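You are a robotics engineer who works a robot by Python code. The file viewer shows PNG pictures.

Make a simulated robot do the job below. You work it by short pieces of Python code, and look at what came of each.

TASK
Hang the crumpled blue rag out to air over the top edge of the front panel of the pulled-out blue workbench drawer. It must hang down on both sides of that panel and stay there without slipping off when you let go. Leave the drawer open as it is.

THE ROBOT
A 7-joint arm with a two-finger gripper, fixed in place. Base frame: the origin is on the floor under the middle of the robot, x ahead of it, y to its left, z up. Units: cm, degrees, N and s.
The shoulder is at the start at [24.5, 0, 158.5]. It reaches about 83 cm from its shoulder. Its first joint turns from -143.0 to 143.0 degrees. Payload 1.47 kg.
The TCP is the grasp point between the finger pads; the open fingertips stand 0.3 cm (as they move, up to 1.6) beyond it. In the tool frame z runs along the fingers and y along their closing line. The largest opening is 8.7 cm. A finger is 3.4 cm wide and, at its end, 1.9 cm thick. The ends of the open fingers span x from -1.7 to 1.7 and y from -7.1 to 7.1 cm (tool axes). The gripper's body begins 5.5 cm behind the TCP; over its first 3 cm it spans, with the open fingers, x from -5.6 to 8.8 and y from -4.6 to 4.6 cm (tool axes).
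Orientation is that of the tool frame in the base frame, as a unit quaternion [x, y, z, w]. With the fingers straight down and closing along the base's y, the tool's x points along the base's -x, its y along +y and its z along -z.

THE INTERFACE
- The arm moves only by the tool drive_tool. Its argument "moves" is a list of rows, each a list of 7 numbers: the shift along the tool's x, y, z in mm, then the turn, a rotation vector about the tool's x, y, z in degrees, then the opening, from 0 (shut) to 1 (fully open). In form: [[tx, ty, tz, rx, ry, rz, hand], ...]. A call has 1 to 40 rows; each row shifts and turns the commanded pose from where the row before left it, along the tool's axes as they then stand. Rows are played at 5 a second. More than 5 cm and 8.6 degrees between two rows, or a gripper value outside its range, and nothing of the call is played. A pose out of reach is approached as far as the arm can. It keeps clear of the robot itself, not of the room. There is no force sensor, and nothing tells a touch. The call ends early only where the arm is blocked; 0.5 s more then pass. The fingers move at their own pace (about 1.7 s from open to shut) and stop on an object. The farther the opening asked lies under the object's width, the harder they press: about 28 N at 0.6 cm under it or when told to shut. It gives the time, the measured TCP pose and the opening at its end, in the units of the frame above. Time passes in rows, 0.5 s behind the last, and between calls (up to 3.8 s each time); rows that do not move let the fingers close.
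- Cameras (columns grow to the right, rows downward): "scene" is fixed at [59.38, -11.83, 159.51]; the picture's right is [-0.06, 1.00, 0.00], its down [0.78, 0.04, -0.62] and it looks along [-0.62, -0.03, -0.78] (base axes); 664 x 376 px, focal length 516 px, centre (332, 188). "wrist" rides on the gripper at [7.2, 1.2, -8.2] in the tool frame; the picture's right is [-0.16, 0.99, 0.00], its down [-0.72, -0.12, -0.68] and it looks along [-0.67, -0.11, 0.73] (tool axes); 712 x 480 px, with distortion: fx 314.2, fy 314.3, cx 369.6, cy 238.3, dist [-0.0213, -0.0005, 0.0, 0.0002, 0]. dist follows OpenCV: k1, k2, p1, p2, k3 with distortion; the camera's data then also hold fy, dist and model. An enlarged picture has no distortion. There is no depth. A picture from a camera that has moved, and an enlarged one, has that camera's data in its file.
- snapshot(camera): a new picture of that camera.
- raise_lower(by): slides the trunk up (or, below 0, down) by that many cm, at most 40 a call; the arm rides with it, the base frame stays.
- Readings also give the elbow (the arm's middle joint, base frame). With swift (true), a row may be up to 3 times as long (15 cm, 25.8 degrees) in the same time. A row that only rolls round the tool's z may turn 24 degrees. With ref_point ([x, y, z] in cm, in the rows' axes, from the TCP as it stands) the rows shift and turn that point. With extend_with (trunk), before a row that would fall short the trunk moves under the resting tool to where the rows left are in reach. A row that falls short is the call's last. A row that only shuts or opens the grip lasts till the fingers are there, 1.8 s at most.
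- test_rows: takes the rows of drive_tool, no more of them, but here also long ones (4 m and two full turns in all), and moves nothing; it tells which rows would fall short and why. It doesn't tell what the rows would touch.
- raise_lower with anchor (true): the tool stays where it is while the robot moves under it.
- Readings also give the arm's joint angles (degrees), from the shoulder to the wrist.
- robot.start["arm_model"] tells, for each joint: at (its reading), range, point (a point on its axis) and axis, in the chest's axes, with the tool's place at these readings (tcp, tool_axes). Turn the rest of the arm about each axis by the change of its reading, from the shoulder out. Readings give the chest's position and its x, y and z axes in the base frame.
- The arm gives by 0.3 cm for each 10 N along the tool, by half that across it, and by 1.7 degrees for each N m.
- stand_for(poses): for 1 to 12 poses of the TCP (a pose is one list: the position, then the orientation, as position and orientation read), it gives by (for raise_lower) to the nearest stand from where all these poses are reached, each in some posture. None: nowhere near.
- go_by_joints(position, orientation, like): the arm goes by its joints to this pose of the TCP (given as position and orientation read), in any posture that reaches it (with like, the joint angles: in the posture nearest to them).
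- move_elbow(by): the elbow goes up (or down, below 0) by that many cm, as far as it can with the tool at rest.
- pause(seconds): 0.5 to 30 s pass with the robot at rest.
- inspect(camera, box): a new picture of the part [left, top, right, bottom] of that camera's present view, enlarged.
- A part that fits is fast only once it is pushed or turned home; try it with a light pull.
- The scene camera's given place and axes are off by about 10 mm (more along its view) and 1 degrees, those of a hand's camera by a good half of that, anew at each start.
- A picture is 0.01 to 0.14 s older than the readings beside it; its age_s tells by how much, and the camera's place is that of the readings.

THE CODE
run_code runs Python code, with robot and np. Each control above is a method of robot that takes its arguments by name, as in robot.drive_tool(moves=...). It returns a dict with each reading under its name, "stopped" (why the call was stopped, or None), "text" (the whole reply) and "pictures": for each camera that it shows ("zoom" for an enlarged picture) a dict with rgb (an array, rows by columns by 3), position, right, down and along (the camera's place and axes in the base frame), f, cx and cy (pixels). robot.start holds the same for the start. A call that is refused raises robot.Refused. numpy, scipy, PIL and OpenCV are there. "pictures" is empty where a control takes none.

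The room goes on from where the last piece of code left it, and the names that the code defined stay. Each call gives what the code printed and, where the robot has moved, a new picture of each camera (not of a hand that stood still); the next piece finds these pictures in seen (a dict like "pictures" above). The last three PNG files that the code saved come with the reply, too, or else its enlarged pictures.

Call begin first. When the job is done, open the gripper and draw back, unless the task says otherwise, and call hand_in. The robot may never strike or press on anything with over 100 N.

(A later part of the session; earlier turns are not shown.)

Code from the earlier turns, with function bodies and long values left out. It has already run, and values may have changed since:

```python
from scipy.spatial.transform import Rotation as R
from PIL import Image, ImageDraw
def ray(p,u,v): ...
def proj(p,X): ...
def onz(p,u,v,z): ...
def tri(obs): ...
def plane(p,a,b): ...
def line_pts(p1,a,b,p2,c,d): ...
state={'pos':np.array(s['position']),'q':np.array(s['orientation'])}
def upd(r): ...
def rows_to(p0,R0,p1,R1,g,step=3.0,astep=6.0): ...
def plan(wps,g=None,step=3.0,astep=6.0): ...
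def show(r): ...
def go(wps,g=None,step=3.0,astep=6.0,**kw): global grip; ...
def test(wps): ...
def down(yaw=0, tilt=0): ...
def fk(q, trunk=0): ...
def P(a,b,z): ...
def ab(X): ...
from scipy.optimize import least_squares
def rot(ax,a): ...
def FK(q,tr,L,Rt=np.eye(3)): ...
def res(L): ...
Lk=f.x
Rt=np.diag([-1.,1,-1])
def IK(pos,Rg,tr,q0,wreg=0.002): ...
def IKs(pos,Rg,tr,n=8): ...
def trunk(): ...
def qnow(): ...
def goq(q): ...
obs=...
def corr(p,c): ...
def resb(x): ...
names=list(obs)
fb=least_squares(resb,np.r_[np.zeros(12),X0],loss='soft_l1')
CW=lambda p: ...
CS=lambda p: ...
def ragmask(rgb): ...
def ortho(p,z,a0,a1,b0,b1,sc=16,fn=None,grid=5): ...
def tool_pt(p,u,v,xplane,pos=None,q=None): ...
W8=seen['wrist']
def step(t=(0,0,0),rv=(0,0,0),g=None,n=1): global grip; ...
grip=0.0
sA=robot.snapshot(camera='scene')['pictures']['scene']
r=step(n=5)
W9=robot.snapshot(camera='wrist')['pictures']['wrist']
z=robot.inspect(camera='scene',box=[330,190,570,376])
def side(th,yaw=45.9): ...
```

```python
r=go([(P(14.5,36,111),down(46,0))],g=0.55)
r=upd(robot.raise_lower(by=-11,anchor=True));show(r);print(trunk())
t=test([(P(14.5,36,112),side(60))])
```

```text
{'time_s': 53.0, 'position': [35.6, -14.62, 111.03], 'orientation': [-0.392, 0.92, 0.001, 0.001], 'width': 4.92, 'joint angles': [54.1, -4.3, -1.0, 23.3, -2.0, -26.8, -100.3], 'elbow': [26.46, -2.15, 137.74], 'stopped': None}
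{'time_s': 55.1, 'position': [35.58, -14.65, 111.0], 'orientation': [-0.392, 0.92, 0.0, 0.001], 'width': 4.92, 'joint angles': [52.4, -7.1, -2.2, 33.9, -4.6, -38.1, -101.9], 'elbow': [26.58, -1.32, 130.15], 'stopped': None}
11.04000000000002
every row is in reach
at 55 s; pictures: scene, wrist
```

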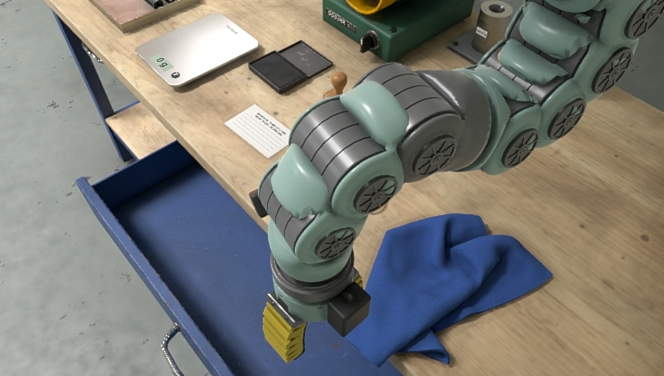

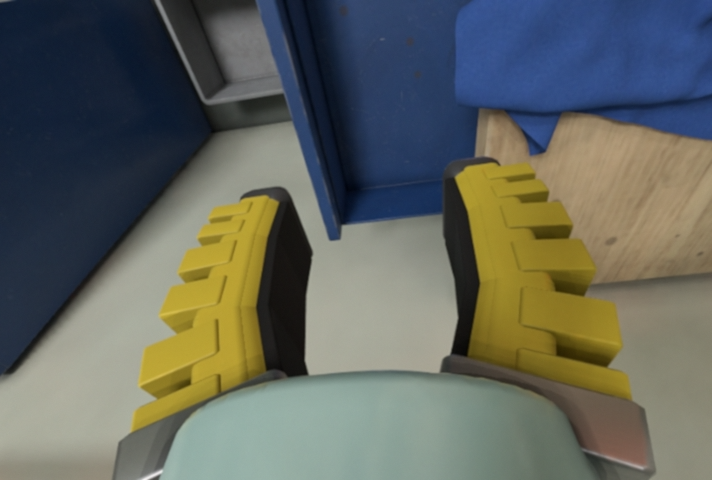

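```python
r=go([(P(12,35,113),side(60))])
r=upd(robot.raise_lower(by=-18));show(r);print(trunk())
W10=robot.snapshot(camera='wrist')['pictures']['wrist']
Image.fromarray(W10['rgb']).resize((1424,960),Image.LANCZOS).save('w.png')
```

```text
{'time_s': 58.7, 'position': [33.4, -15.61, 112.89], 'orientation': [-0.333, 0.798, 0.462, -0.196], 'width': 4.92, 'joint angles': [75.3, 16.1, -12.6, 1.6, -20.7, -39.8, -91.0], 'elbow': [39.26, -21.01, 135.55], 'stopped': None}
{'time_s': 61.4, 'position': [33.54, -15.77, 94.95], 'orientation': [-0.335, 0.798, 0.461, -0.197], 'width': 4.92, 'joint angles': [73.8, 16.1, -11.9, 1.8, -20.1, -39.7, -91.4], 'elbow': [39.19, -20.81, 117.86], 'stopped': None}
-6.739999999999981
at 61 s; pictures: scene, wrist, w.png
```

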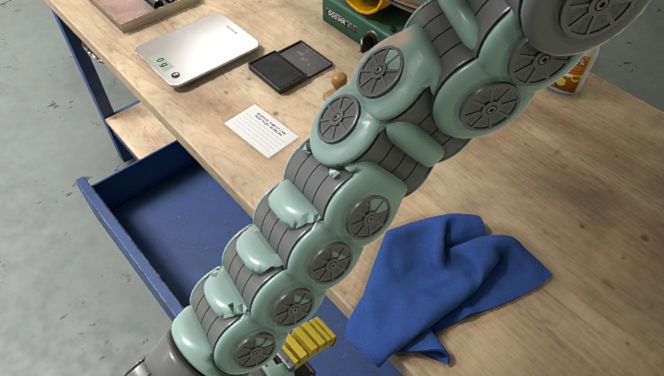

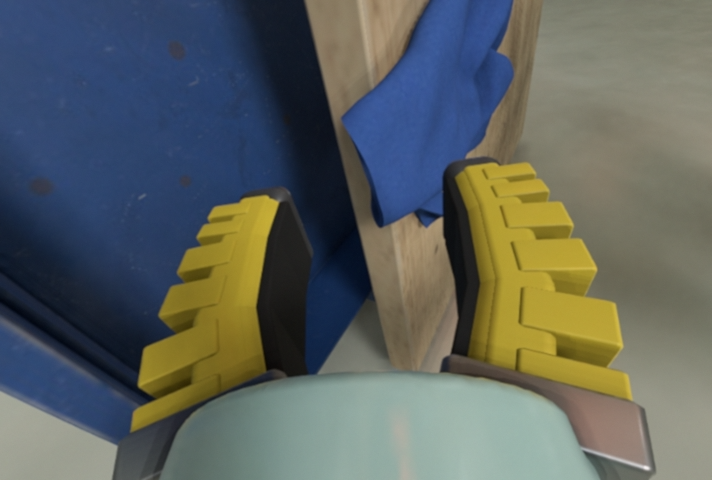

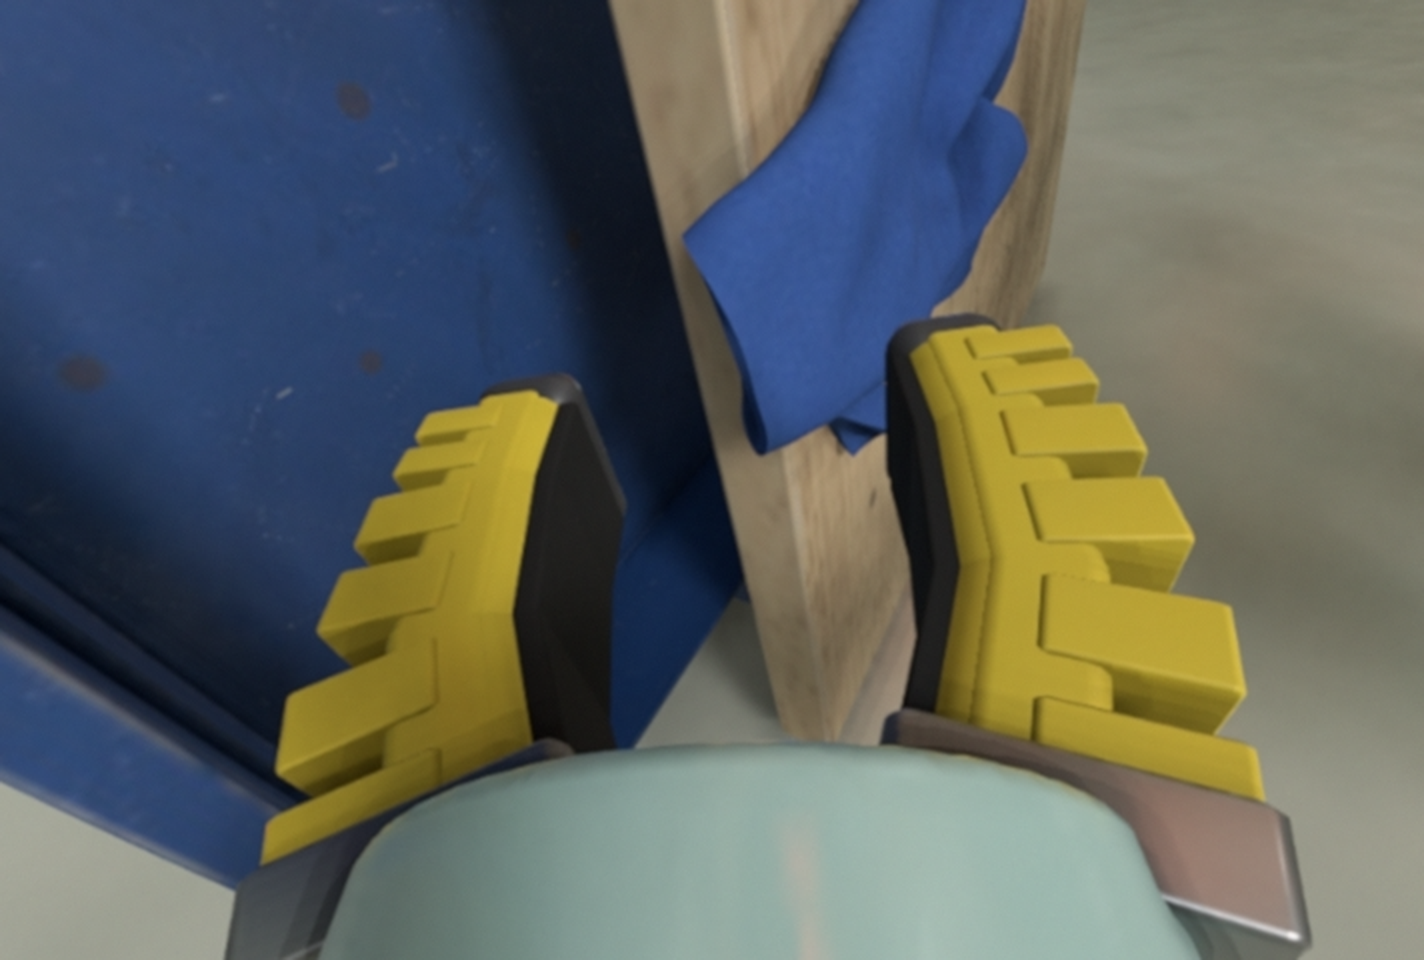

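```python
S5=seen['scene']
print(ab(tri([(CW(W10),341.5,119),(CW(W9),316,186),(CS(S5),345,335)])[0]))
print(ab(tri([(CW(W10),381,227),(CW(W9),325,242),(CS(S5),380,367)])[0]))
def clear():
    p,M,pts=FK(qnow(),trunk(),Lk,Rt);return np.array([ab(x) for x in pts[-5:]])
print(clear())
r=go([(P(14.5,34,91),side(62))],step=1.5)
print(clear())
W11=robot.snapshot(camera='wrist')['pictures']['wrist']
z=robot.inspect(camera='wrist',box=[260,60,560,280])
Image.fromarray(z['pictures']['zoom']['rgb']).save('z.png')
```

```text
[11.44 28.4  89.85]
[17.92 28.48 90.85]
[[ 12.69  42.81 117.8 ]
 [ 12.42  50.99 112.94]
 [ 12.26  52.57 108.52]
 [ 12.16  50.95 104.1 ]
 [ 12.16  50.95 104.1 ]]
{'time_s': 62.5, 'position': [33.79, -14.75, 93.57], 'orientation': [-0.336, 0.796, 0.464, -0.196], 'width': 4.92, 'joint angles': [58.7, 15.9, -4.5, 2.2, -10.9, -39.2, -93.6], 'elbow': [40.52, -19.82, 116.58], 'stopped': None}
[[ 14.07  42.72 116.52]
 [ 13.52  50.7  111.34]
 [ 13.22  52.13 106.86]
 [ 13.05  50.4  102.49]
 [ 13.05  50.4  102.49]]
at 62 s; pictures: scene, wrist, z.png
```

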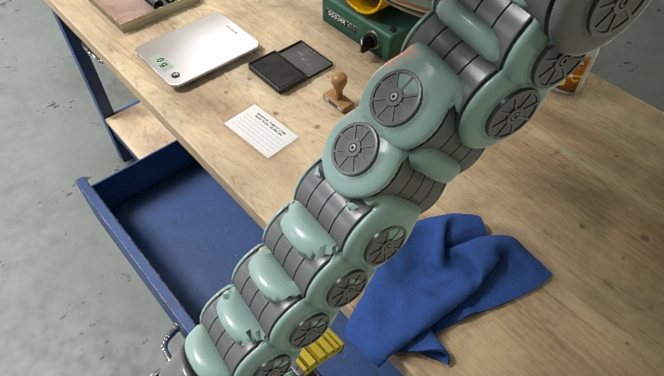

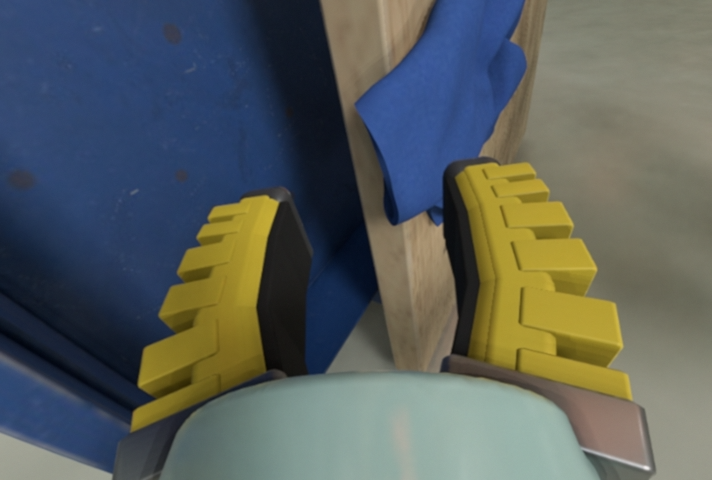

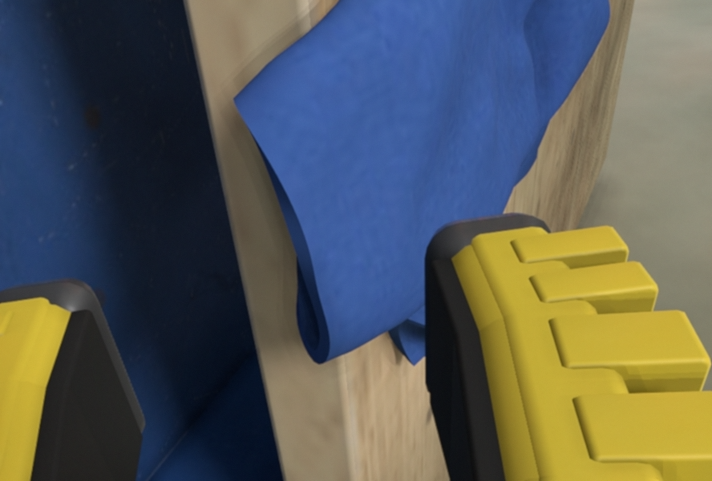

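```python
print(r['text'])
for k in ('rust1','rust2','spotB'):
    X=fb.x[12+3*names.index(k):15+3*names.index(k)]
    print(k,proj(CW(W10),X),proj(CW(W11),X),proj(CW(W9),X))
```

```text
time_s: 62.5
position: [33.79, -14.75, 93.57]
orientation: [-0.336, 0.796, 0.464, -0.196]
width: 4.92
joint angles: [58.7, 15.9, -4.5, 2.2, -10.9, -39.2, -93.6]
elbow: [40.52, -19.82, 116.58]
out of reach, approached as far as the arm can: row 2 (row 2: joint 6 at its end (1 is at the shoulder); short by 0.8 cm and 0.0 degrees)
joints allow a turn about the tool's z of: [260.0, -80.0]
trunk travel left (down, up): [-80.5, 43.5]
chest position: [-0.05, -0.12, 143.01]
chest axes: [[1.0, 0.0, 0.0], [0.0, 1.0, 0.0], [0.0, 0.0, 1.0]]
rust1 [169.52  54.52] [166.66  37.71] [347.45 116.96]
rust2 [ 34.52 194.16] [ 17.81 187.23] [271.76 159.22]
spotB [433.08 250.78] [442.49 249.63] [445.78 324.41]
at 62 s; pictures: none, as the robot has not moved
```

```python
obs['rust1']+=[(W10,177,50),(W11,173,33)]
obs['rust2']+=[(W10,41,186),(W11,21,179)]
obs['spotB']+=[(W10,436.5,248.5),(W9,446,324)]
X0=np.concatenate([tri(obs[k])[0] for k in names])
fb=least_squares(resb,np.r_[np.zeros(12),X0],loss='soft_l1')
cw,cs=fb.x[:6],fb.x[6:12];print(cw,cs,np.sqrt(np.mean(fb.fun[12:]**2)))
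for i,k in enumerate(names):
    X=fb.x[12+3*i:15+3*i];print(k,ab(X))
for px in [(292,186),(441,163)]:
    print(px,tool_pt(CW(W8),*px,1.5,np.array([24.35,-2.47,106.12]),[-0.392,0.92,0.001,0.002]))
print(ab(tri([(CW(W10),341.5,119),(CW(W11),354,104),(CW(W9),316,186),(CS(S5),345,335)])[0]))
print(ab(tri([(CW(W10),381,227),(CW(W11),395,225),(CW(W9),325,242),(CS(S5),380,367)])[0]))
def show(r):
    print(ab(r['position']),{k:r.get(k) for k in ('time_s','width','joint angles','stopped')},'tr',round(r['chest position'][2]-149.98,1))
    for l in r['text'].split('\n'):
        if 'reach' in l or 'block' in l or 'short' in l: print('  !!',l)
def go(wps,g=None,step=3.0,astep=6.0,**kw):
    global grip
    if g is not None: grip=g
    rows=plan(wps,grip,step,astep)
    for i in range(0,len(rows),40):
        r=upd(robot.drive_tool(moves=rows[i:i+40],**kw))
        if r['stopped'] or 'out of reach' in r['text']: break
    show(r);return r
```

```text
[-0.15 -0.06  0.47  0.71  0.42  0.16] [ 0.43 -0.42  0.59  0.76 -0.22 -0.58] 0.8056658394162193
A [ 1.39 17.16 90.55]
B [30.28 15.07 90.49]
spotB [31.12 16.86 90.21]
stain [-7.61 11.86 90.02]
rust1 [ 7.55 26.16 74.75]
rust2 [11.43 38.08 74.67]
pfar [36.81 44.77 85.46]
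pnear [-44.89  43.74  85.87]
card [-21.74  16.07  90.53]
cab [  2.14 101.61   0.97]
(292, 186) [ 1.5  -2.57  1.45]
(441, 163) [1.5  2.61 1.59]
[11.45 28.39 89.76]
[18.07 28.53 91.01]
at 62 s; pictures: none, as the robot has not moved
```

```python
r=upd(robot.raise_lower(by=-4,anchor=True));show(r)
r=go([(P(14.7,33,92.5),side(68)),(P(14.7,29.5,91.5),side(68))],step=1.2,astep=3)
```

```text
[12.93 34.56 93.61] {'time_s': 64.7, 'width': 4.92, 'joint angles': [74.6, 22.9, -13.9, -7.9, -8.5, -33.5, -85.0], 'stopped': None} tr -10.9
[14.81 29.47 91.65] {'time_s': 66.5, 'width': 4.92, 'joint angles': [66.9, 20.3, -9.8, -7.8, -8.9, -33.4, -84.8], 'stopped': None} tr -11.0
at 66 s; pictures: scene, wrist
```

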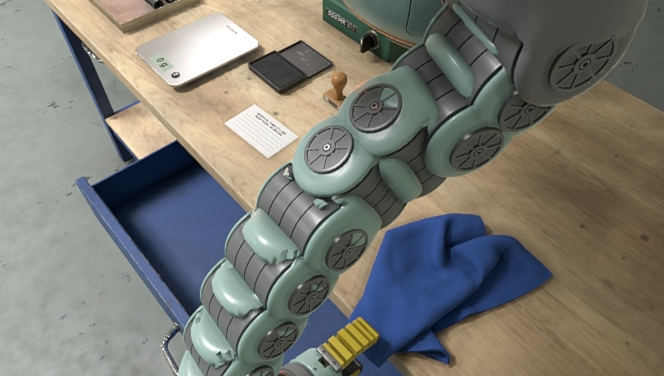

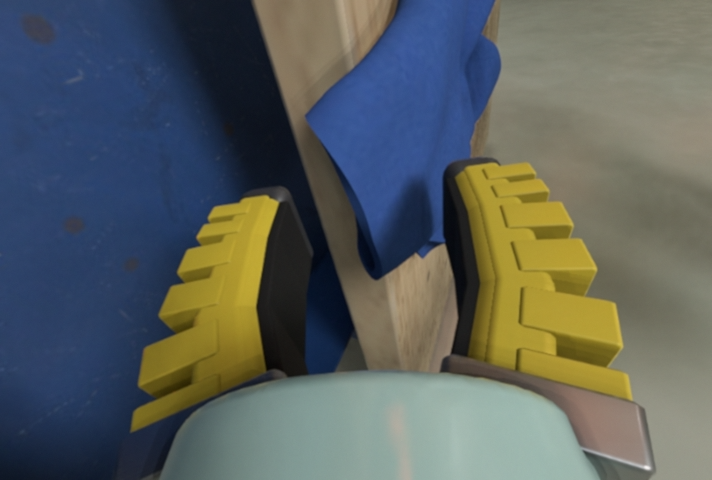

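```python
r=go([(P(14.7,27.1,91.1),side(68))],step=0.8)
Image.fromarray(robot.snapshot(camera='wrist')['pictures']['wrist']['rgb']).save('a.png')
r=step(g=0.0,n=1);r=step(n=2);show(r)
```

```text
[14.62 27.08 91.08] {'time_s': 67.6, 'width': 4.92, 'joint angles': [67.6, 21.1, -9.6, -10.8, -8.4, -30.2, -84.5], 'stopped': None} tr -11.0
[14.62 27.12 91.09] {'time_s': 69.5, 'width': 0.02, 'joint angles': [67.6, 21.1, -9.7, -10.8, -8.4, -30.2, -84.5], 'stopped': None} tr -11.0
at 70 s; pictures: scene, wrist, a.png
```

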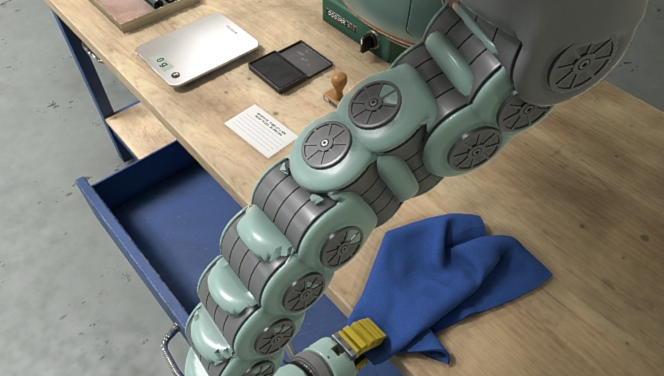

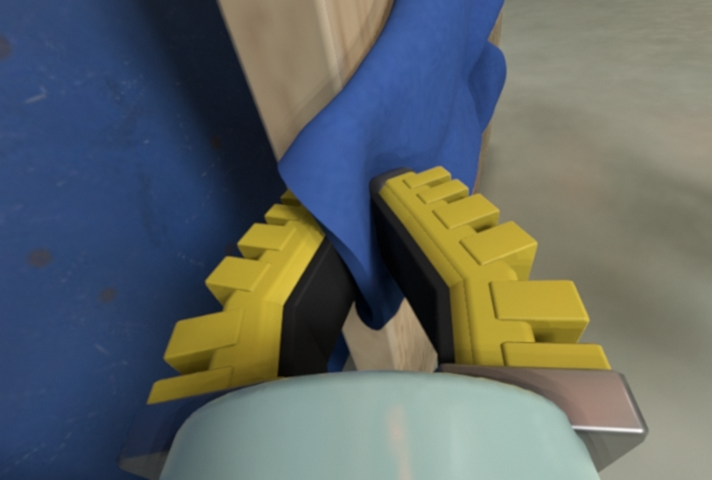

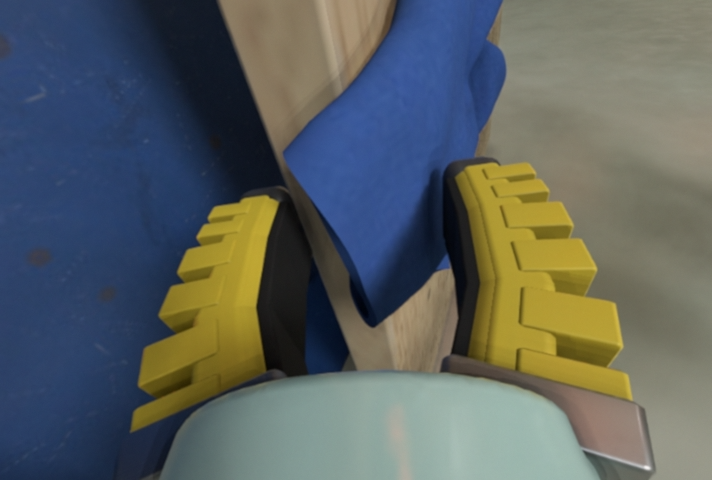

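```python
r=go([(P(14.7,26.5,97),side(60))],step=0.8,astep=2)
Image.fromarray(robot.snapshot(camera='wrist')['pictures']['wrist']['rgb']).save('a.png')
r=upd(robot.raise_lower(by=8));show(r)
```

```text
[14.81 26.6  96.51] {'time_s': 71.6, 'width': 0.02, 'joint angles': [100.9, 28.0, -36.8, -16.9, 11.7, -26.3, -78.8], 'stopped': None} tr -11.5
  !! out of reach, approached as far as the arm can: row 8 (row 8: joint 3, 4 at its end (1 is at the shoulder); short by 0.3 cm and 0.0 degrees)
[ 14.68  26.65 104.54] {'time_s': 73.4, 'width': 0.02, 'joint angles': [101.3, 27.4, -36.2, -16.6, 9.2, -26.5, -77.7], 'stopped': None} tr -3.1
at 73 s; pictures: scene, wrist, a.png
```

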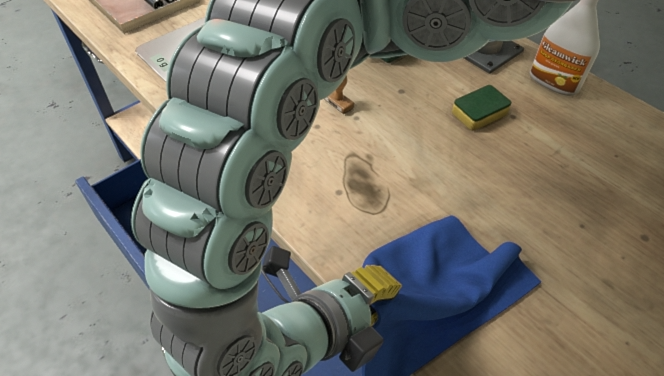

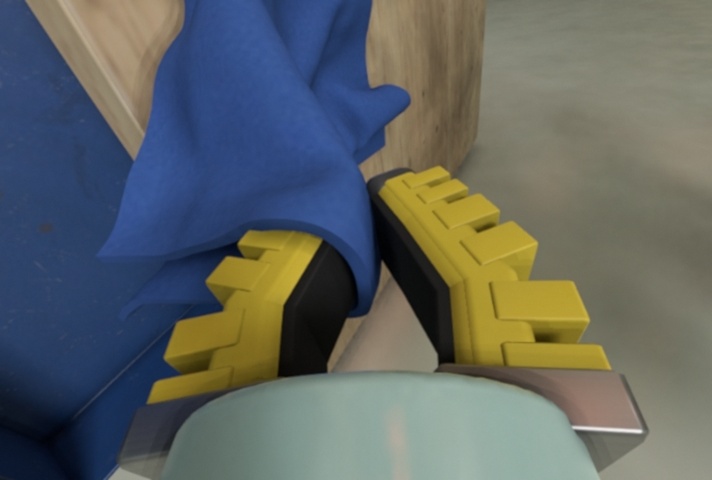

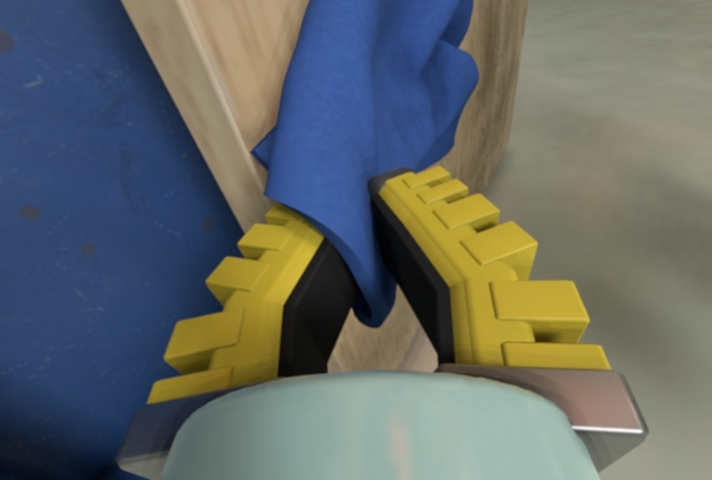

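```python
def snap(cam,fn=None):
    p=robot.snapshot(camera=cam)['pictures'][cam]
    if fn: Image.fromarray(p['rgb']).save(fn)
    return p
def pair(fn):
    a=snap('scene');b=snap('wrist')
    I=Image.new('RGB',(664+712,480));I.paste(Image.fromarray(a['rgb']),(0,0));I.paste(Image.fromarray(b['rgb']),(664,0));I.save(fn);return a,b
r=upd(robot.raise_lower(by=8));show(r);pair('a.png')
r=upd(robot.raise_lower(by=8));show(r);pair('b.png')
```

```text
[ 14.64  26.46 112.54] {'time_s': 78.7, 'width': 0.02, 'joint angles': [101.8, 27.5, -36.6, -16.6, 9.6, -26.6, -77.7], 'stopped': None} tr 4.8
[ 14.71  26.61 120.48] {'time_s': 80.8, 'width': 0.02, 'joint angles': [101.7, 27.3, -36.3, -16.6, 8.9, -26.6, -77.4], 'stopped': None} tr 12.9
at 81 s; pictures: scene, wrist, a.png, b.png
```

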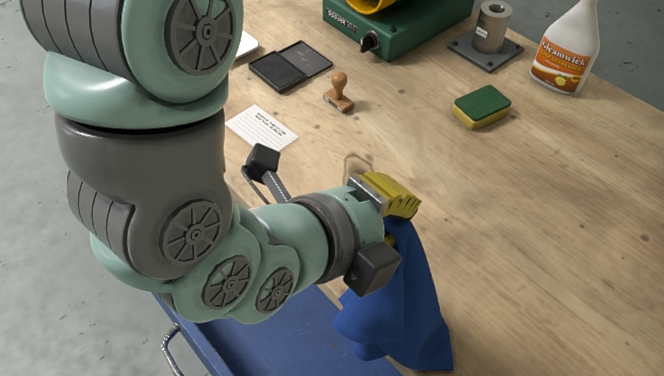

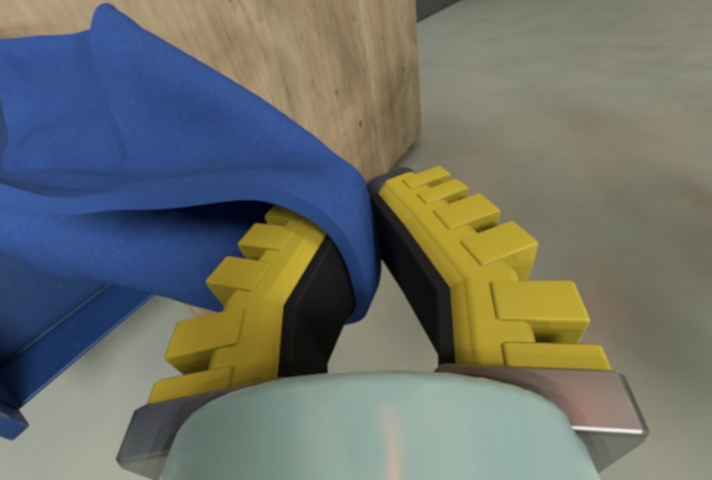

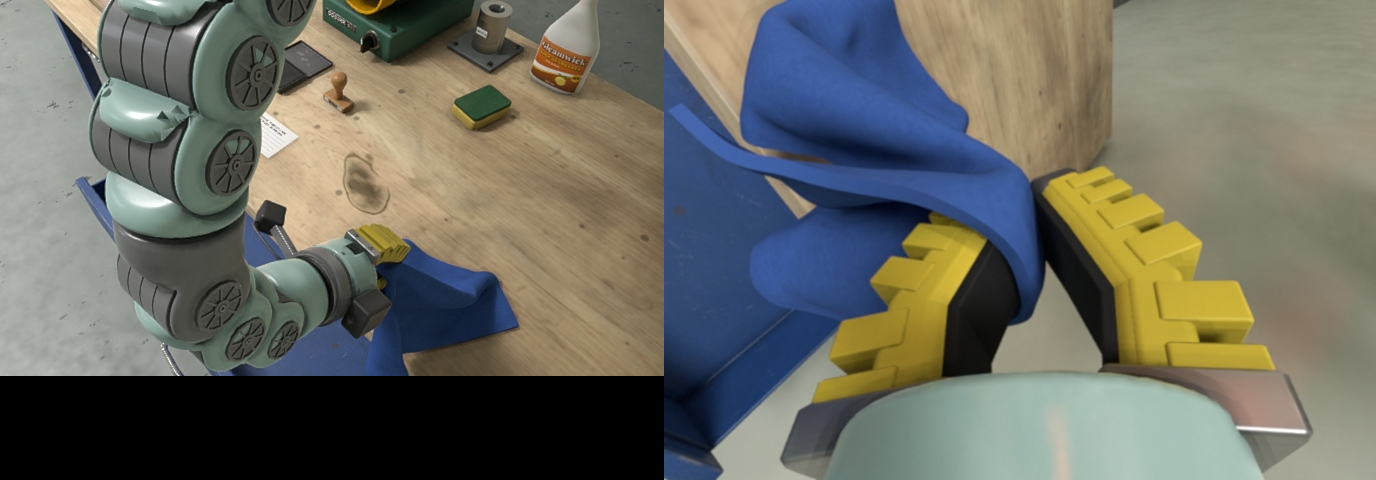

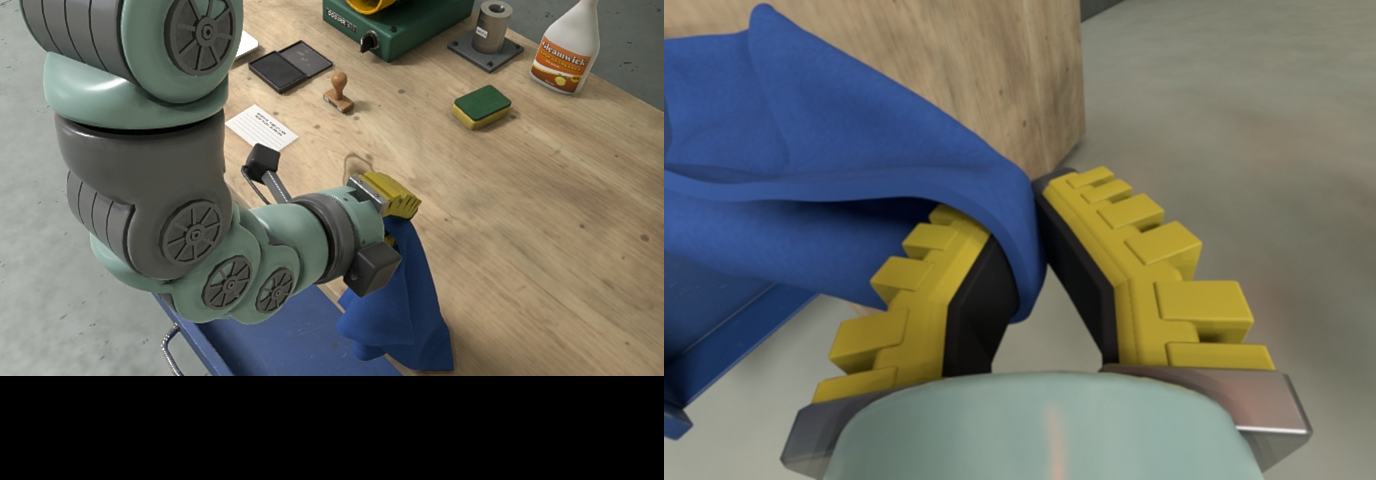

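```python
r=upd(robot.raise_lower(by=6));show(r)
r=upd(robot.raise_lower(by=6,anchor=True));show(r)
t=test([(P(15,34,126.5),side(35))])
if 'every row' in t['text']:
    r=go([(P(15,34,126.5),side(35))],step=1.2,astep=3)
    r=upd(robot.raise_lower(by=5,anchor=True));show(r)
    t=test([(P(15,35,126.5),side(0))])
    if 'every row' in t['text']:
        r=go([(P(15,35,126.5),side(0))],step=1.2,astep=3)
```

```text
[ 14.69  26.53 126.51] {'time_s': 86.0, 'width': 0.02, 'joint angles': [101.4, 27.4, -36.3, -16.6, 9.4, -26.6, -77.6], 'stopped': None} tr 18.9
[ 14.81  26.48 126.5 ] {'time_s': 87.6, 'width': 0.02, 'joint angles': [91.6, 21.3, -22.4, -13.0, -13.8, -27.4, -74.8], 'stopped': None} tr 25.1
every row is in reach
[ 14.97  34.28 126.4 ] {'time_s': 90.1, 'width': 0.02, 'joint angles': [99.7, 28.0, -36.4, -16.7, 5.9, -18.4, -76.0], 'stopped': None} tr 24.9
[ 14.94  34.26 126.4 ] {'time_s': 90.7, 'width': 0.02, 'joint angles': [99.7, 28.0, -36.5, -16.7, 5.9, -18.4, -76.0], 'stopped': None} tr 24.9
  !! out of reach, approached as far as the arm can: row 1
would fall short: row 1 (row 1: joint 3, 4 at its end (1 is at the shoulder); short by 0.7 cm and 35.0 degrees; another posture of the arm reaches the last pose; with extend_with the robot looks for a place from which the rows are in reach)
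at 91 s; pictures: scene, wrist
```

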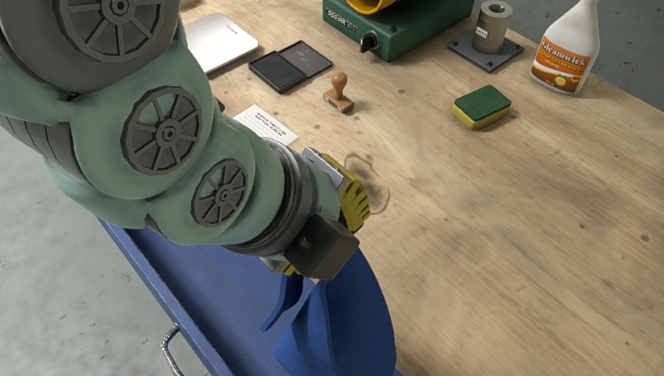

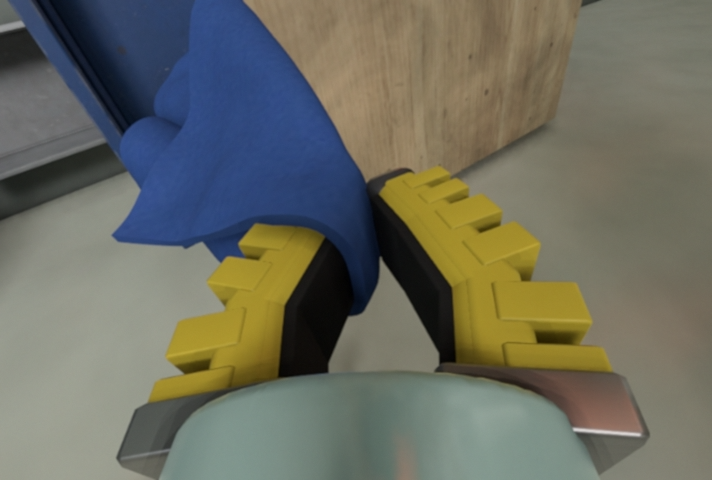

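```python
qt,e=IK(P(15,36,122),side(25),trunk(),np.array([48,0,0,20,0,-35,-92.]));print(qt,e)
qa=qnow()
for s_ in np.linspace(0,1,9):
    p,M,pts=FK(qa*(1-s_)+qt*s_,trunk(),Lk,Rt);print(ab(p),ab(M[:,2]),ab(M[:,0]),np.linalg.norm(pts-[59.4,-11.8,159.5],axis=1).min().round(1))
```

```text
[  65.08    0.68  -16.55   23.1   -43.55  -39.   -115.14] 0.002038556693524689
[ 15.25  34.29 126.29] [-0.   -0.58 -0.82] [-1.  0.  0.] 21.2
[ 22.5   40.16 125.83] [ 0.1  -0.49 -0.87] [-0.97  0.13 -0.19] 17.3
[ 27.46  45.01 126.11] [ 0.19 -0.4  -0.9 ] [-0.93  0.23 -0.29] 15.0
[ 29.81  48.55 126.18] [ 0.24 -0.33 -0.91] [-0.9   0.27 -0.33] 14.2
[ 29.68  50.33 125.47] [ 0.25 -0.28 -0.93] [-0.91  0.27 -0.33] 14.6
[ 27.5   49.92 124.03] [ 0.23 -0.26 -0.94] [-0.93  0.22 -0.29] 16.0
[ 23.89  47.14 122.43] [ 0.17 -0.29 -0.94] [-0.96  0.15 -0.22] 18.0
[ 19.51  42.27 121.51] [ 0.09 -0.35 -0.93] [-0.99  0.08 -0.12] 20.4
[ 15.  36. 122.] [-0.   -0.42 -0.91] [-1.  0.  0.] 23.2
at 91 s; pictures: none, as the robot has not moved
```

```python
for z_ in (122,119,116,114):
    print(z_,end=' ');t=test([(P(15,33,z_),side(38))])
    print('   ',IK(P(15,33,z_),side(38),trunk(),qnow()))
t=test([(P(15,33,117),side(38)),(P(15,33,116),side(0))])
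```

```text
122 every row is in reach
    (array([ 90.88,  23.49, -24.52, -14.89, -13.3 , -18.98, -73.09]), np.float64(0.000488579684594862))
119 every row is in reach
    (array([ 86.41,  20.53, -19.13, -12.01, -20.84, -20.18, -74.43]), np.float64(0.0005162880618643372))
116 every row is in reach
    (array([ 81.25,  17.05, -14.55,  -7.63, -24.41, -22.21, -79.17]), np.float64(0.0006508552648566021))
114 every row is in reach
    (array([ 74.61,  13.77, -10.88,  -2.57, -23.24, -24.77, -85.48]), np.float64(0.0015718363500544287))
would fall short: row 2 (row 2: joint 4 at its end (1 is at the shoulder); short by 0.5 cm and 18.0 degrees; another posture of the arm reaches the last pose; with extend_with the robot looks for a place from which the rows are in reach)
at 95 s; pictures: scene, wrist
```

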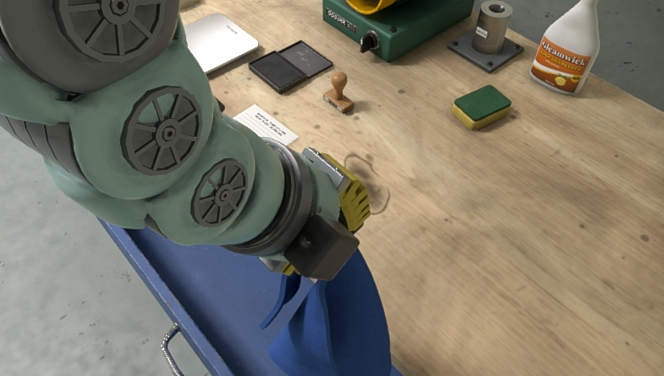

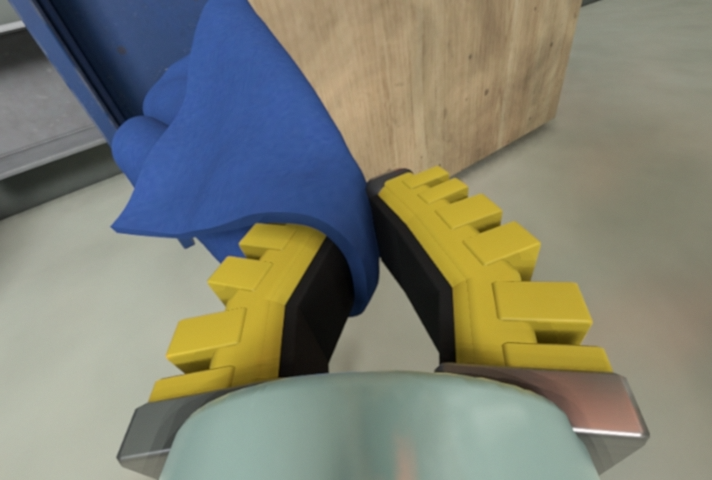

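```python
r=go([(P(15,33,121),side(38))],step=1.2,astep=3)
r=upd(robot.raise_lower(by=7,anchor=True));show(r)
qt,e=IK(P(15,33,122),side(30),trunk(),np.array([50,0,0,16,0,-35,-92.]));print(qt,e)
qa=qnow()
for s_ in np.linspace(0,1,7):
    p,M,pts=FK(qa*(1-s_)+qt*s_,trunk(),Lk,Rt);print(ab(p),ab(M[:,2]),ab(M[:,0]),np.linalg.norm(pts-[59.4,-11.8,159.5],axis=1).min().round(1))
```

```text
[ 14.73  32.99 120.95] {'time_s': 100.4, 'width': 0.02, 'joint angles': [94.8, 20.9, -24.0, -12.5, -21.7, -21.1, -71.7], 'stopped': None} tr 25.3
[ 14.71  33.01 120.98] {'time_s': 103.1, 'width': 0.02, 'joint angles': [81.1, 10.8, -13.3, 1.3, -30.9, -27.8, -88.5], 'stopped': None} tr 31.8
[ 47.64   2.68   0.5   17.08  -1.03 -35.43 -93.97] 2.0298792421072432e-05
[ 14.91  33.06 120.92] [ 0.   -0.62 -0.79] [-1. -0.  0.] 24.5
[ 15.46  32.6  120.52] [ 0.03 -0.62 -0.78] [-1.   -0.06  0.01] 24.9
[ 15.66  32.27 120.28] [ 0.05 -0.61 -0.79] [-1.   -0.09  0.01] 25.3
[ 15.59  32.12 120.26] [ 0.05 -0.59 -0.8 ] [-0.99 -0.11  0.01] 25.6
[ 15.35  32.2  120.52] [ 0.05 -0.57 -0.82] [-0.99 -0.1   0.01] 25.7
[ 15.1   32.51 121.09] [ 0.03 -0.54 -0.84] [-1.   -0.06  0.01] 25.5
[ 15.  33. 122.] [-0.   -0.5  -0.87] [-1.  0. -0.] 25.2
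at 103 s; pictures: scene, wrist
```

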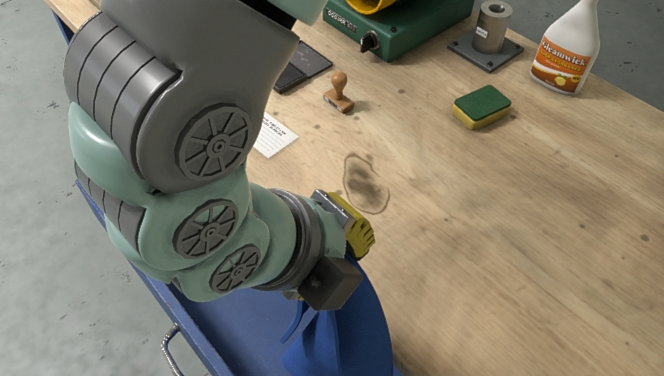

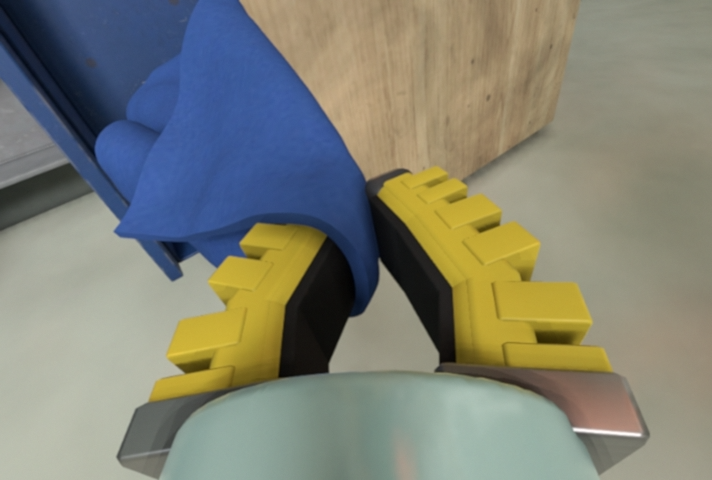

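```python
if goq(qt) is not None:
    r=go([(P(15,32,124),side(0))],step=1.2,astep=3)
    r=upd(robot.pause(seconds=1.5))
```

```text
[ 15.04  32.99 122.07] {'time_s': 109.4, 'width': 0.02, 'joint angles': [46.0, 2.8, 1.1, 16.7, 0.7, -35.1, -92.9], 'stopped': None} tr 32.1
[ 14.89  31.86 123.86] {'time_s': 112.0, 'width': 0.02, 'joint angles': [49.8, -8.5, 2.3, 28.5, 4.1, -29.4, -93.5], 'stopped': None} tr 32.1
at 114 s; pictures: scene, wrist
```

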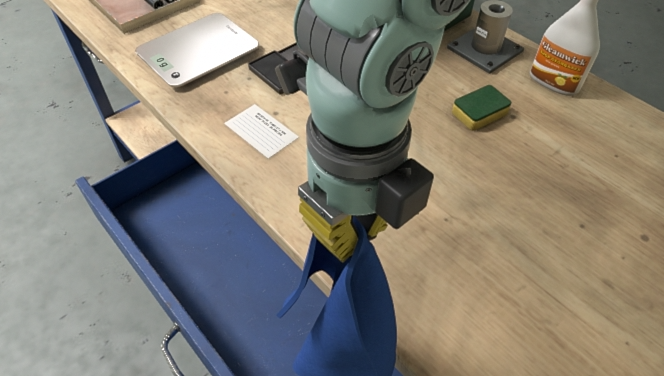

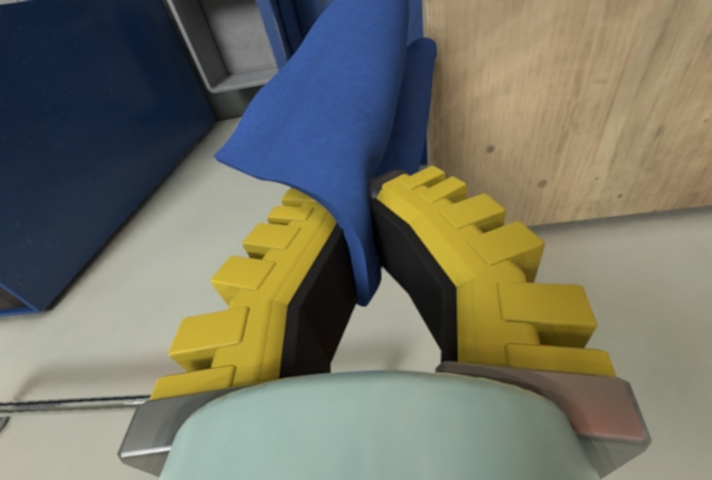

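```python
wps=[(P(17,22,124),down(0)),(P(17,14,123.5),down(-70)),(P(17,8,123),down(-134.1))]
t=test(wps)
if 'every row' in t['text']:
    r=go(wps,step=1.5,astep=5)
    r=upd(robot.pause(seconds=1.5))
```

```text
every row is in reach
[ 17.02   8.14 123.04] {'time_s': 125.5, 'width': 0.19, 'joint angles': [110.5, -18.2, 21.3, 25.1, 34.8, -14.6, 33.6], 'stopped': None} tr 34.3
at 127 s; pictures: scene, wrist
```

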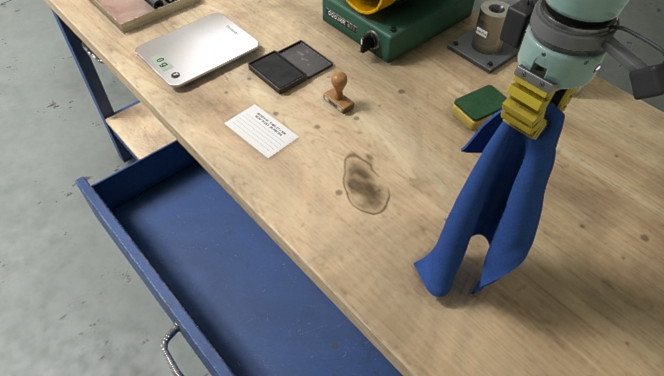

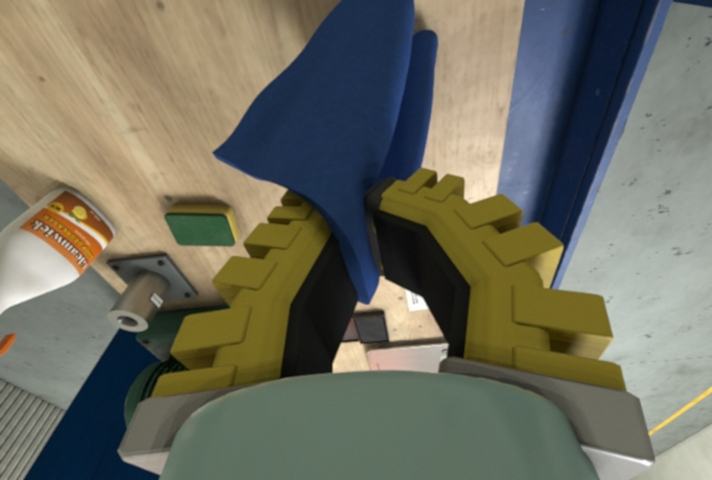

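```python
def side2(th,yaw=-134.1): return down(yaw)*R.from_euler('x',th,degrees=True)
r=go([(P(18,-2,123),side2(0))],step=2)
r=upd(robot.raise_lower(by=-4));show(r)
r=go([(P(18,4,112),side2(0))],step=2)
pair('a.png')
r=upd(robot.raise_lower(by=-5));show(r)
r=go([(P(18,12,106),side2(0))],step=2)
r=upd(robot.raise_lower(by=-5));show(r)
r=go([(P(18,20,101),side2(5))],step=2)
```

```text
[ 18.03  -2.06 123.01] {'time_s': 132.4, 'width': 0.12, 'joint angles': [87.0, -21.3, 19.8, 20.1, 57.4, -6.6, 27.9], 'stopped': None} tr 34.3
[ 18.08  -2.09 119.12] {'time_s': 133.5, 'width': 0.09, 'joint angles': [87.2, -21.1, 19.6, 19.9, 58.0, -6.6, 26.4], 'stopped': None} tr 30.5
[ 17.87   4.13 111.92] {'time_s': 135.0, 'width': 0.05, 'joint angles': [86.7, -13.6, 9.0, 14.1, 44.2, -6.5, 17.1], 'stopped': None} tr 30.6
[ 17.96   4.07 106.89] {'time_s': 136.7, 'width': 0.14, 'joint angles': [88.1, -13.7, 9.5, 14.5, 43.9, -6.8, 17.0], 'stopped': None} tr 25.2
[ 18.09  12.03 105.88] {'time_s': 137.9, 'width': 0.07, 'joint angles': [104.7, -11.4, 5.0, 16.2, 15.6, -10.5, 21.8], 'stopped': None} tr 25.2
[ 18.03  11.95 100.79] {'time_s': 139.2, 'width': 0.07, 'joint angles': [104.5, -11.4, 5.0, 16.1, 16.0, -10.4, 21.7], 'stopped': None} tr 20.5
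[ 18.08  19.95 100.96] {'time_s': 140.7, 'width': 0.07, 'joint angles': [114.8, -9.8, -5.3, 16.6, -21.9, -13.3, 31.1], 'stopped': None} tr 20.5
at 141 s; pictures: scene, wrist, a.png
```

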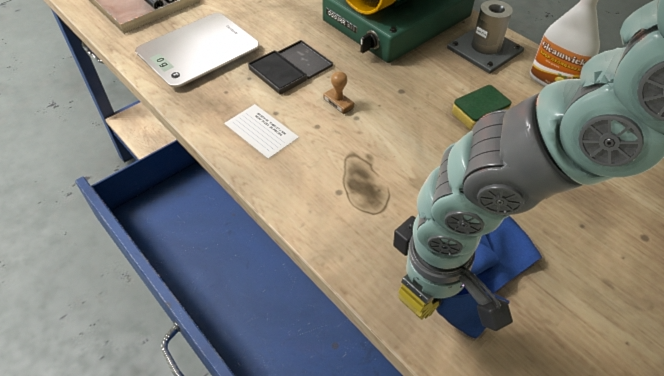

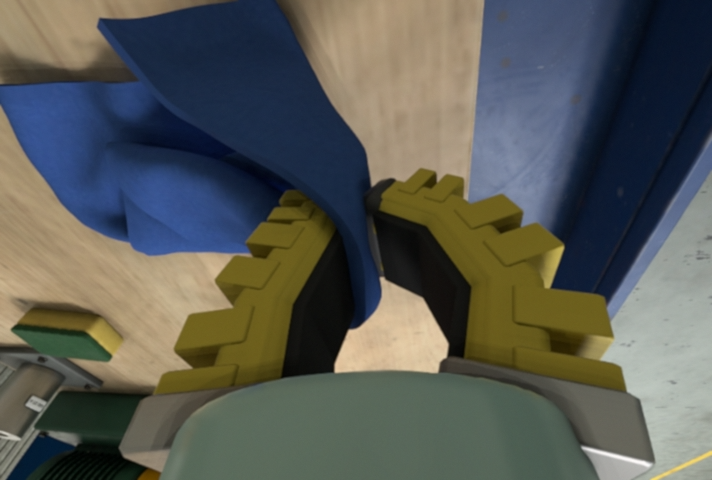

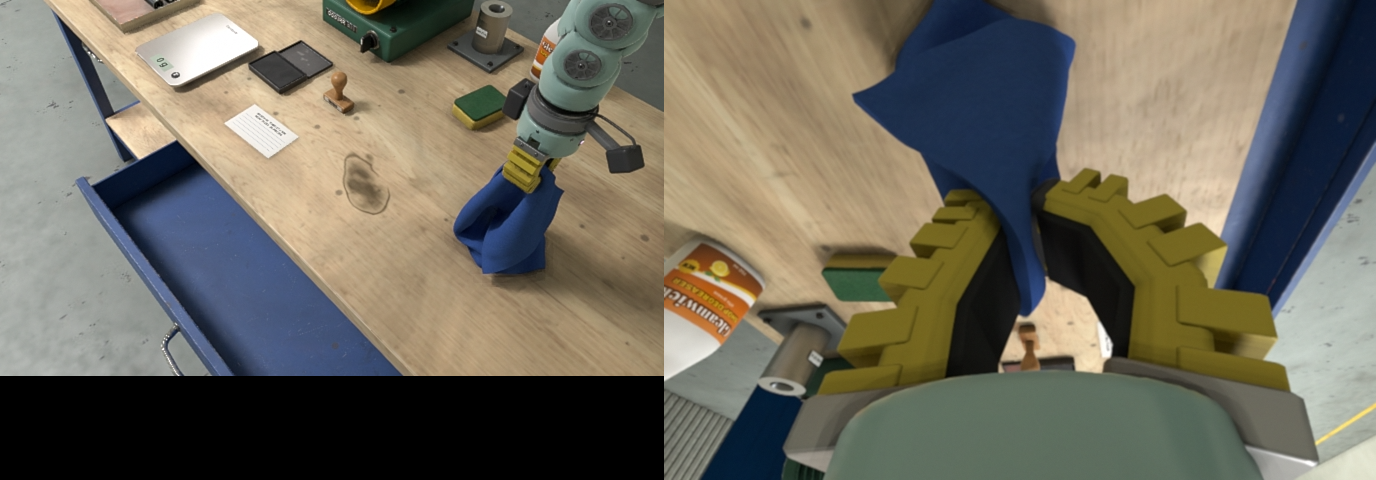

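```python
def replanar(X,Rg,q7=90,maxdev=4,guess=None):
    A=ab(X);q1=-np.degrees(np.arctan2(X[1]-0.1,X[0]-24.58)) if A[1]>30 else 44
    q0=np.array([q1,-5,0,20,0,-25,q7]) if guess is None else guess
    qt,e=IK(X,Rg,trunk(),q0,wreg=0.004);qa=qnow();dev=0;zmin=999
    for s_ in np.linspace(0,1,9):
        p,M,pts=FK(qa*(1-s_)+qt*s_,trunk(),Lk,Rt);dev=max(dev,np.linalg.norm(p-(state['pos']*(1-s_)+X*s_)));zmin=min(zmin,p[2])
    print('target',qt,'err',round(e,2),'dev',round(dev,1),'zmin',round(zmin,1))
    if e<0.3 and dev<maxdev: return goq(qt)
r=replanar(P(18,24,101),side2(10),maxdev=5)
```

```text
target [ 43.53  -4.52  -0.78  15.23  -1.73 -19.12  91.4 ] err 0.0 dev 1.8 zmin 100.6
[ 17.83  24.1  100.96] {'time_s': 144.6, 'width': 0.03, 'joint angles': [44.7, -4.5, -1.0, 15.1, -2.3, -19.1, 90.6], 'stopped': None} tr 20.5
at 145 s; pictures: scene, wrist
```

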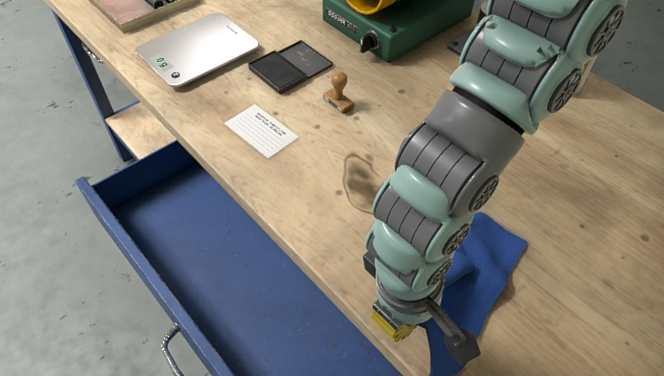

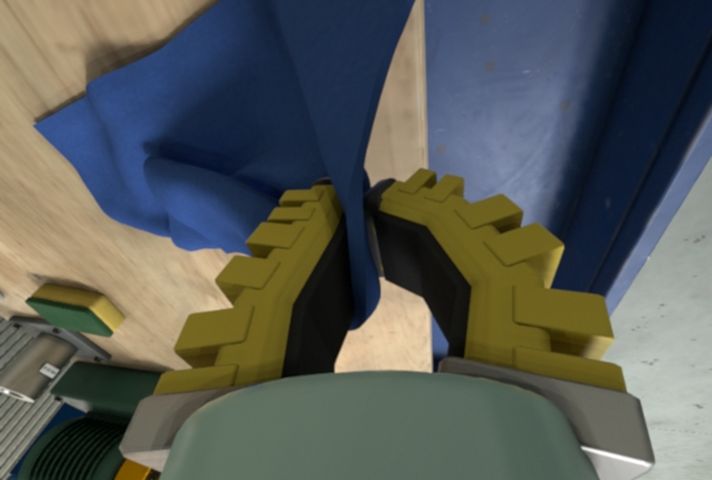

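```python
r=upd(robot.raise_lower(by=-12,anchor=True));show(r)
r=go([(P(18,27,98.5),side2(40))],step=1.2,astep=4)
r=upd(robot.raise_lower(by=-5));show(r)
```

```text
[ 17.84  24.08 101.01] {'time_s': 147.6, 'width': 0.03, 'joint angles': [42.2, -10.3, -1.7, 26.9, -2.9, -28.9, 90.9], 'stopped': None} tr 12.0
  !! out of reach, approached as far as the arm can: row 1
[18.15 26.87 98.47] {'time_s': 149.8, 'width': 0.03, 'joint angles': [44.9, 5.1, -1.2, 9.1, -1.6, -30.6, 91.1], 'stopped': None} tr 12.0
[18.13 26.89 93.53] {'time_s': 151.0, 'width': 0.03, 'joint angles': [45.4, 4.8, -1.4, 9.6, -2.3, -31.0, 91.0], 'stopped': None} tr 6.7
at 151 s; pictures: scene, wrist
```

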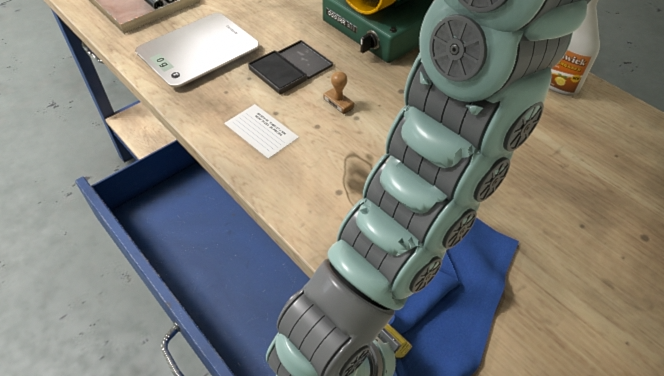

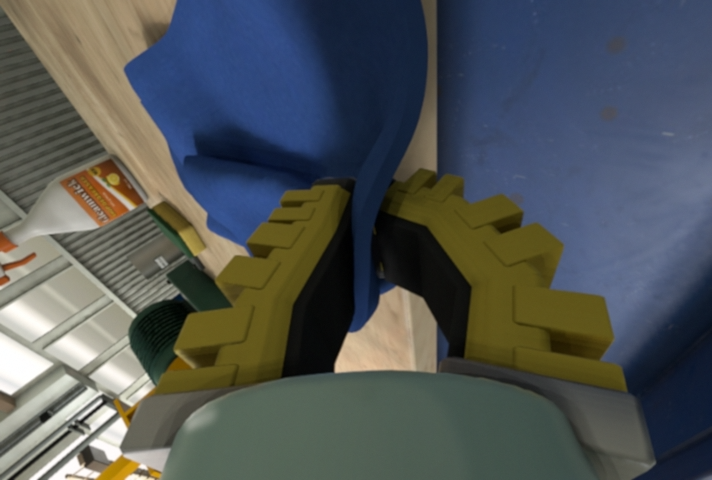

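```python
r=go([(P(18,28.5,93),side2(40))],step=1.0)
r=step(g=0.35);r=step(n=1)
r=go([(P(18,33,97.5),side2(40))],step=1.2)
r=upd(robot.raise_lower(by=14));show(r)
r=go([(P(24,26,110),side2(0)*R.from_euler('y',15,degrees=True))],g=1.0)
r=step(n=3)
a_,b_=pair('a.png');ortho(CW(b_),90.8,-5,42,-12,35,fn='o1.png')
```

```text
[18.03 28.47 93.03] {'time_s': 154.0, 'width': 0.03, 'joint angles': [45.3, 9.5, -1.3, 2.6, -2.1, -26.2, 92.1], 'stopped': None} tr 6.7
[18.06 33.1  97.33] {'time_s': 158.8, 'width': 3.22, 'joint angles': [45.3, 7.6, -1.4, 10.2, -2.1, -34.5, 91.1], 'stopped': None} tr 6.7
[ 17.93  33.06 111.27] {'time_s': 161.1, 'width': 3.22, 'joint angles': [44.1, 7.6, -0.8, 10.2, -0.8, -34.5, 91.3], 'stopped': None} tr 20.6
[ 24.07  26.11 110.03] {'time_s': 163.0, 'width': 8.68, 'joint angles': [47.2, -11.3, -3.3, 26.8, 10.1, -25.0, 80.5], 'stopped': None} tr 20.6
at 164 s; pictures: scene, wrist, a.png, o1.png
```

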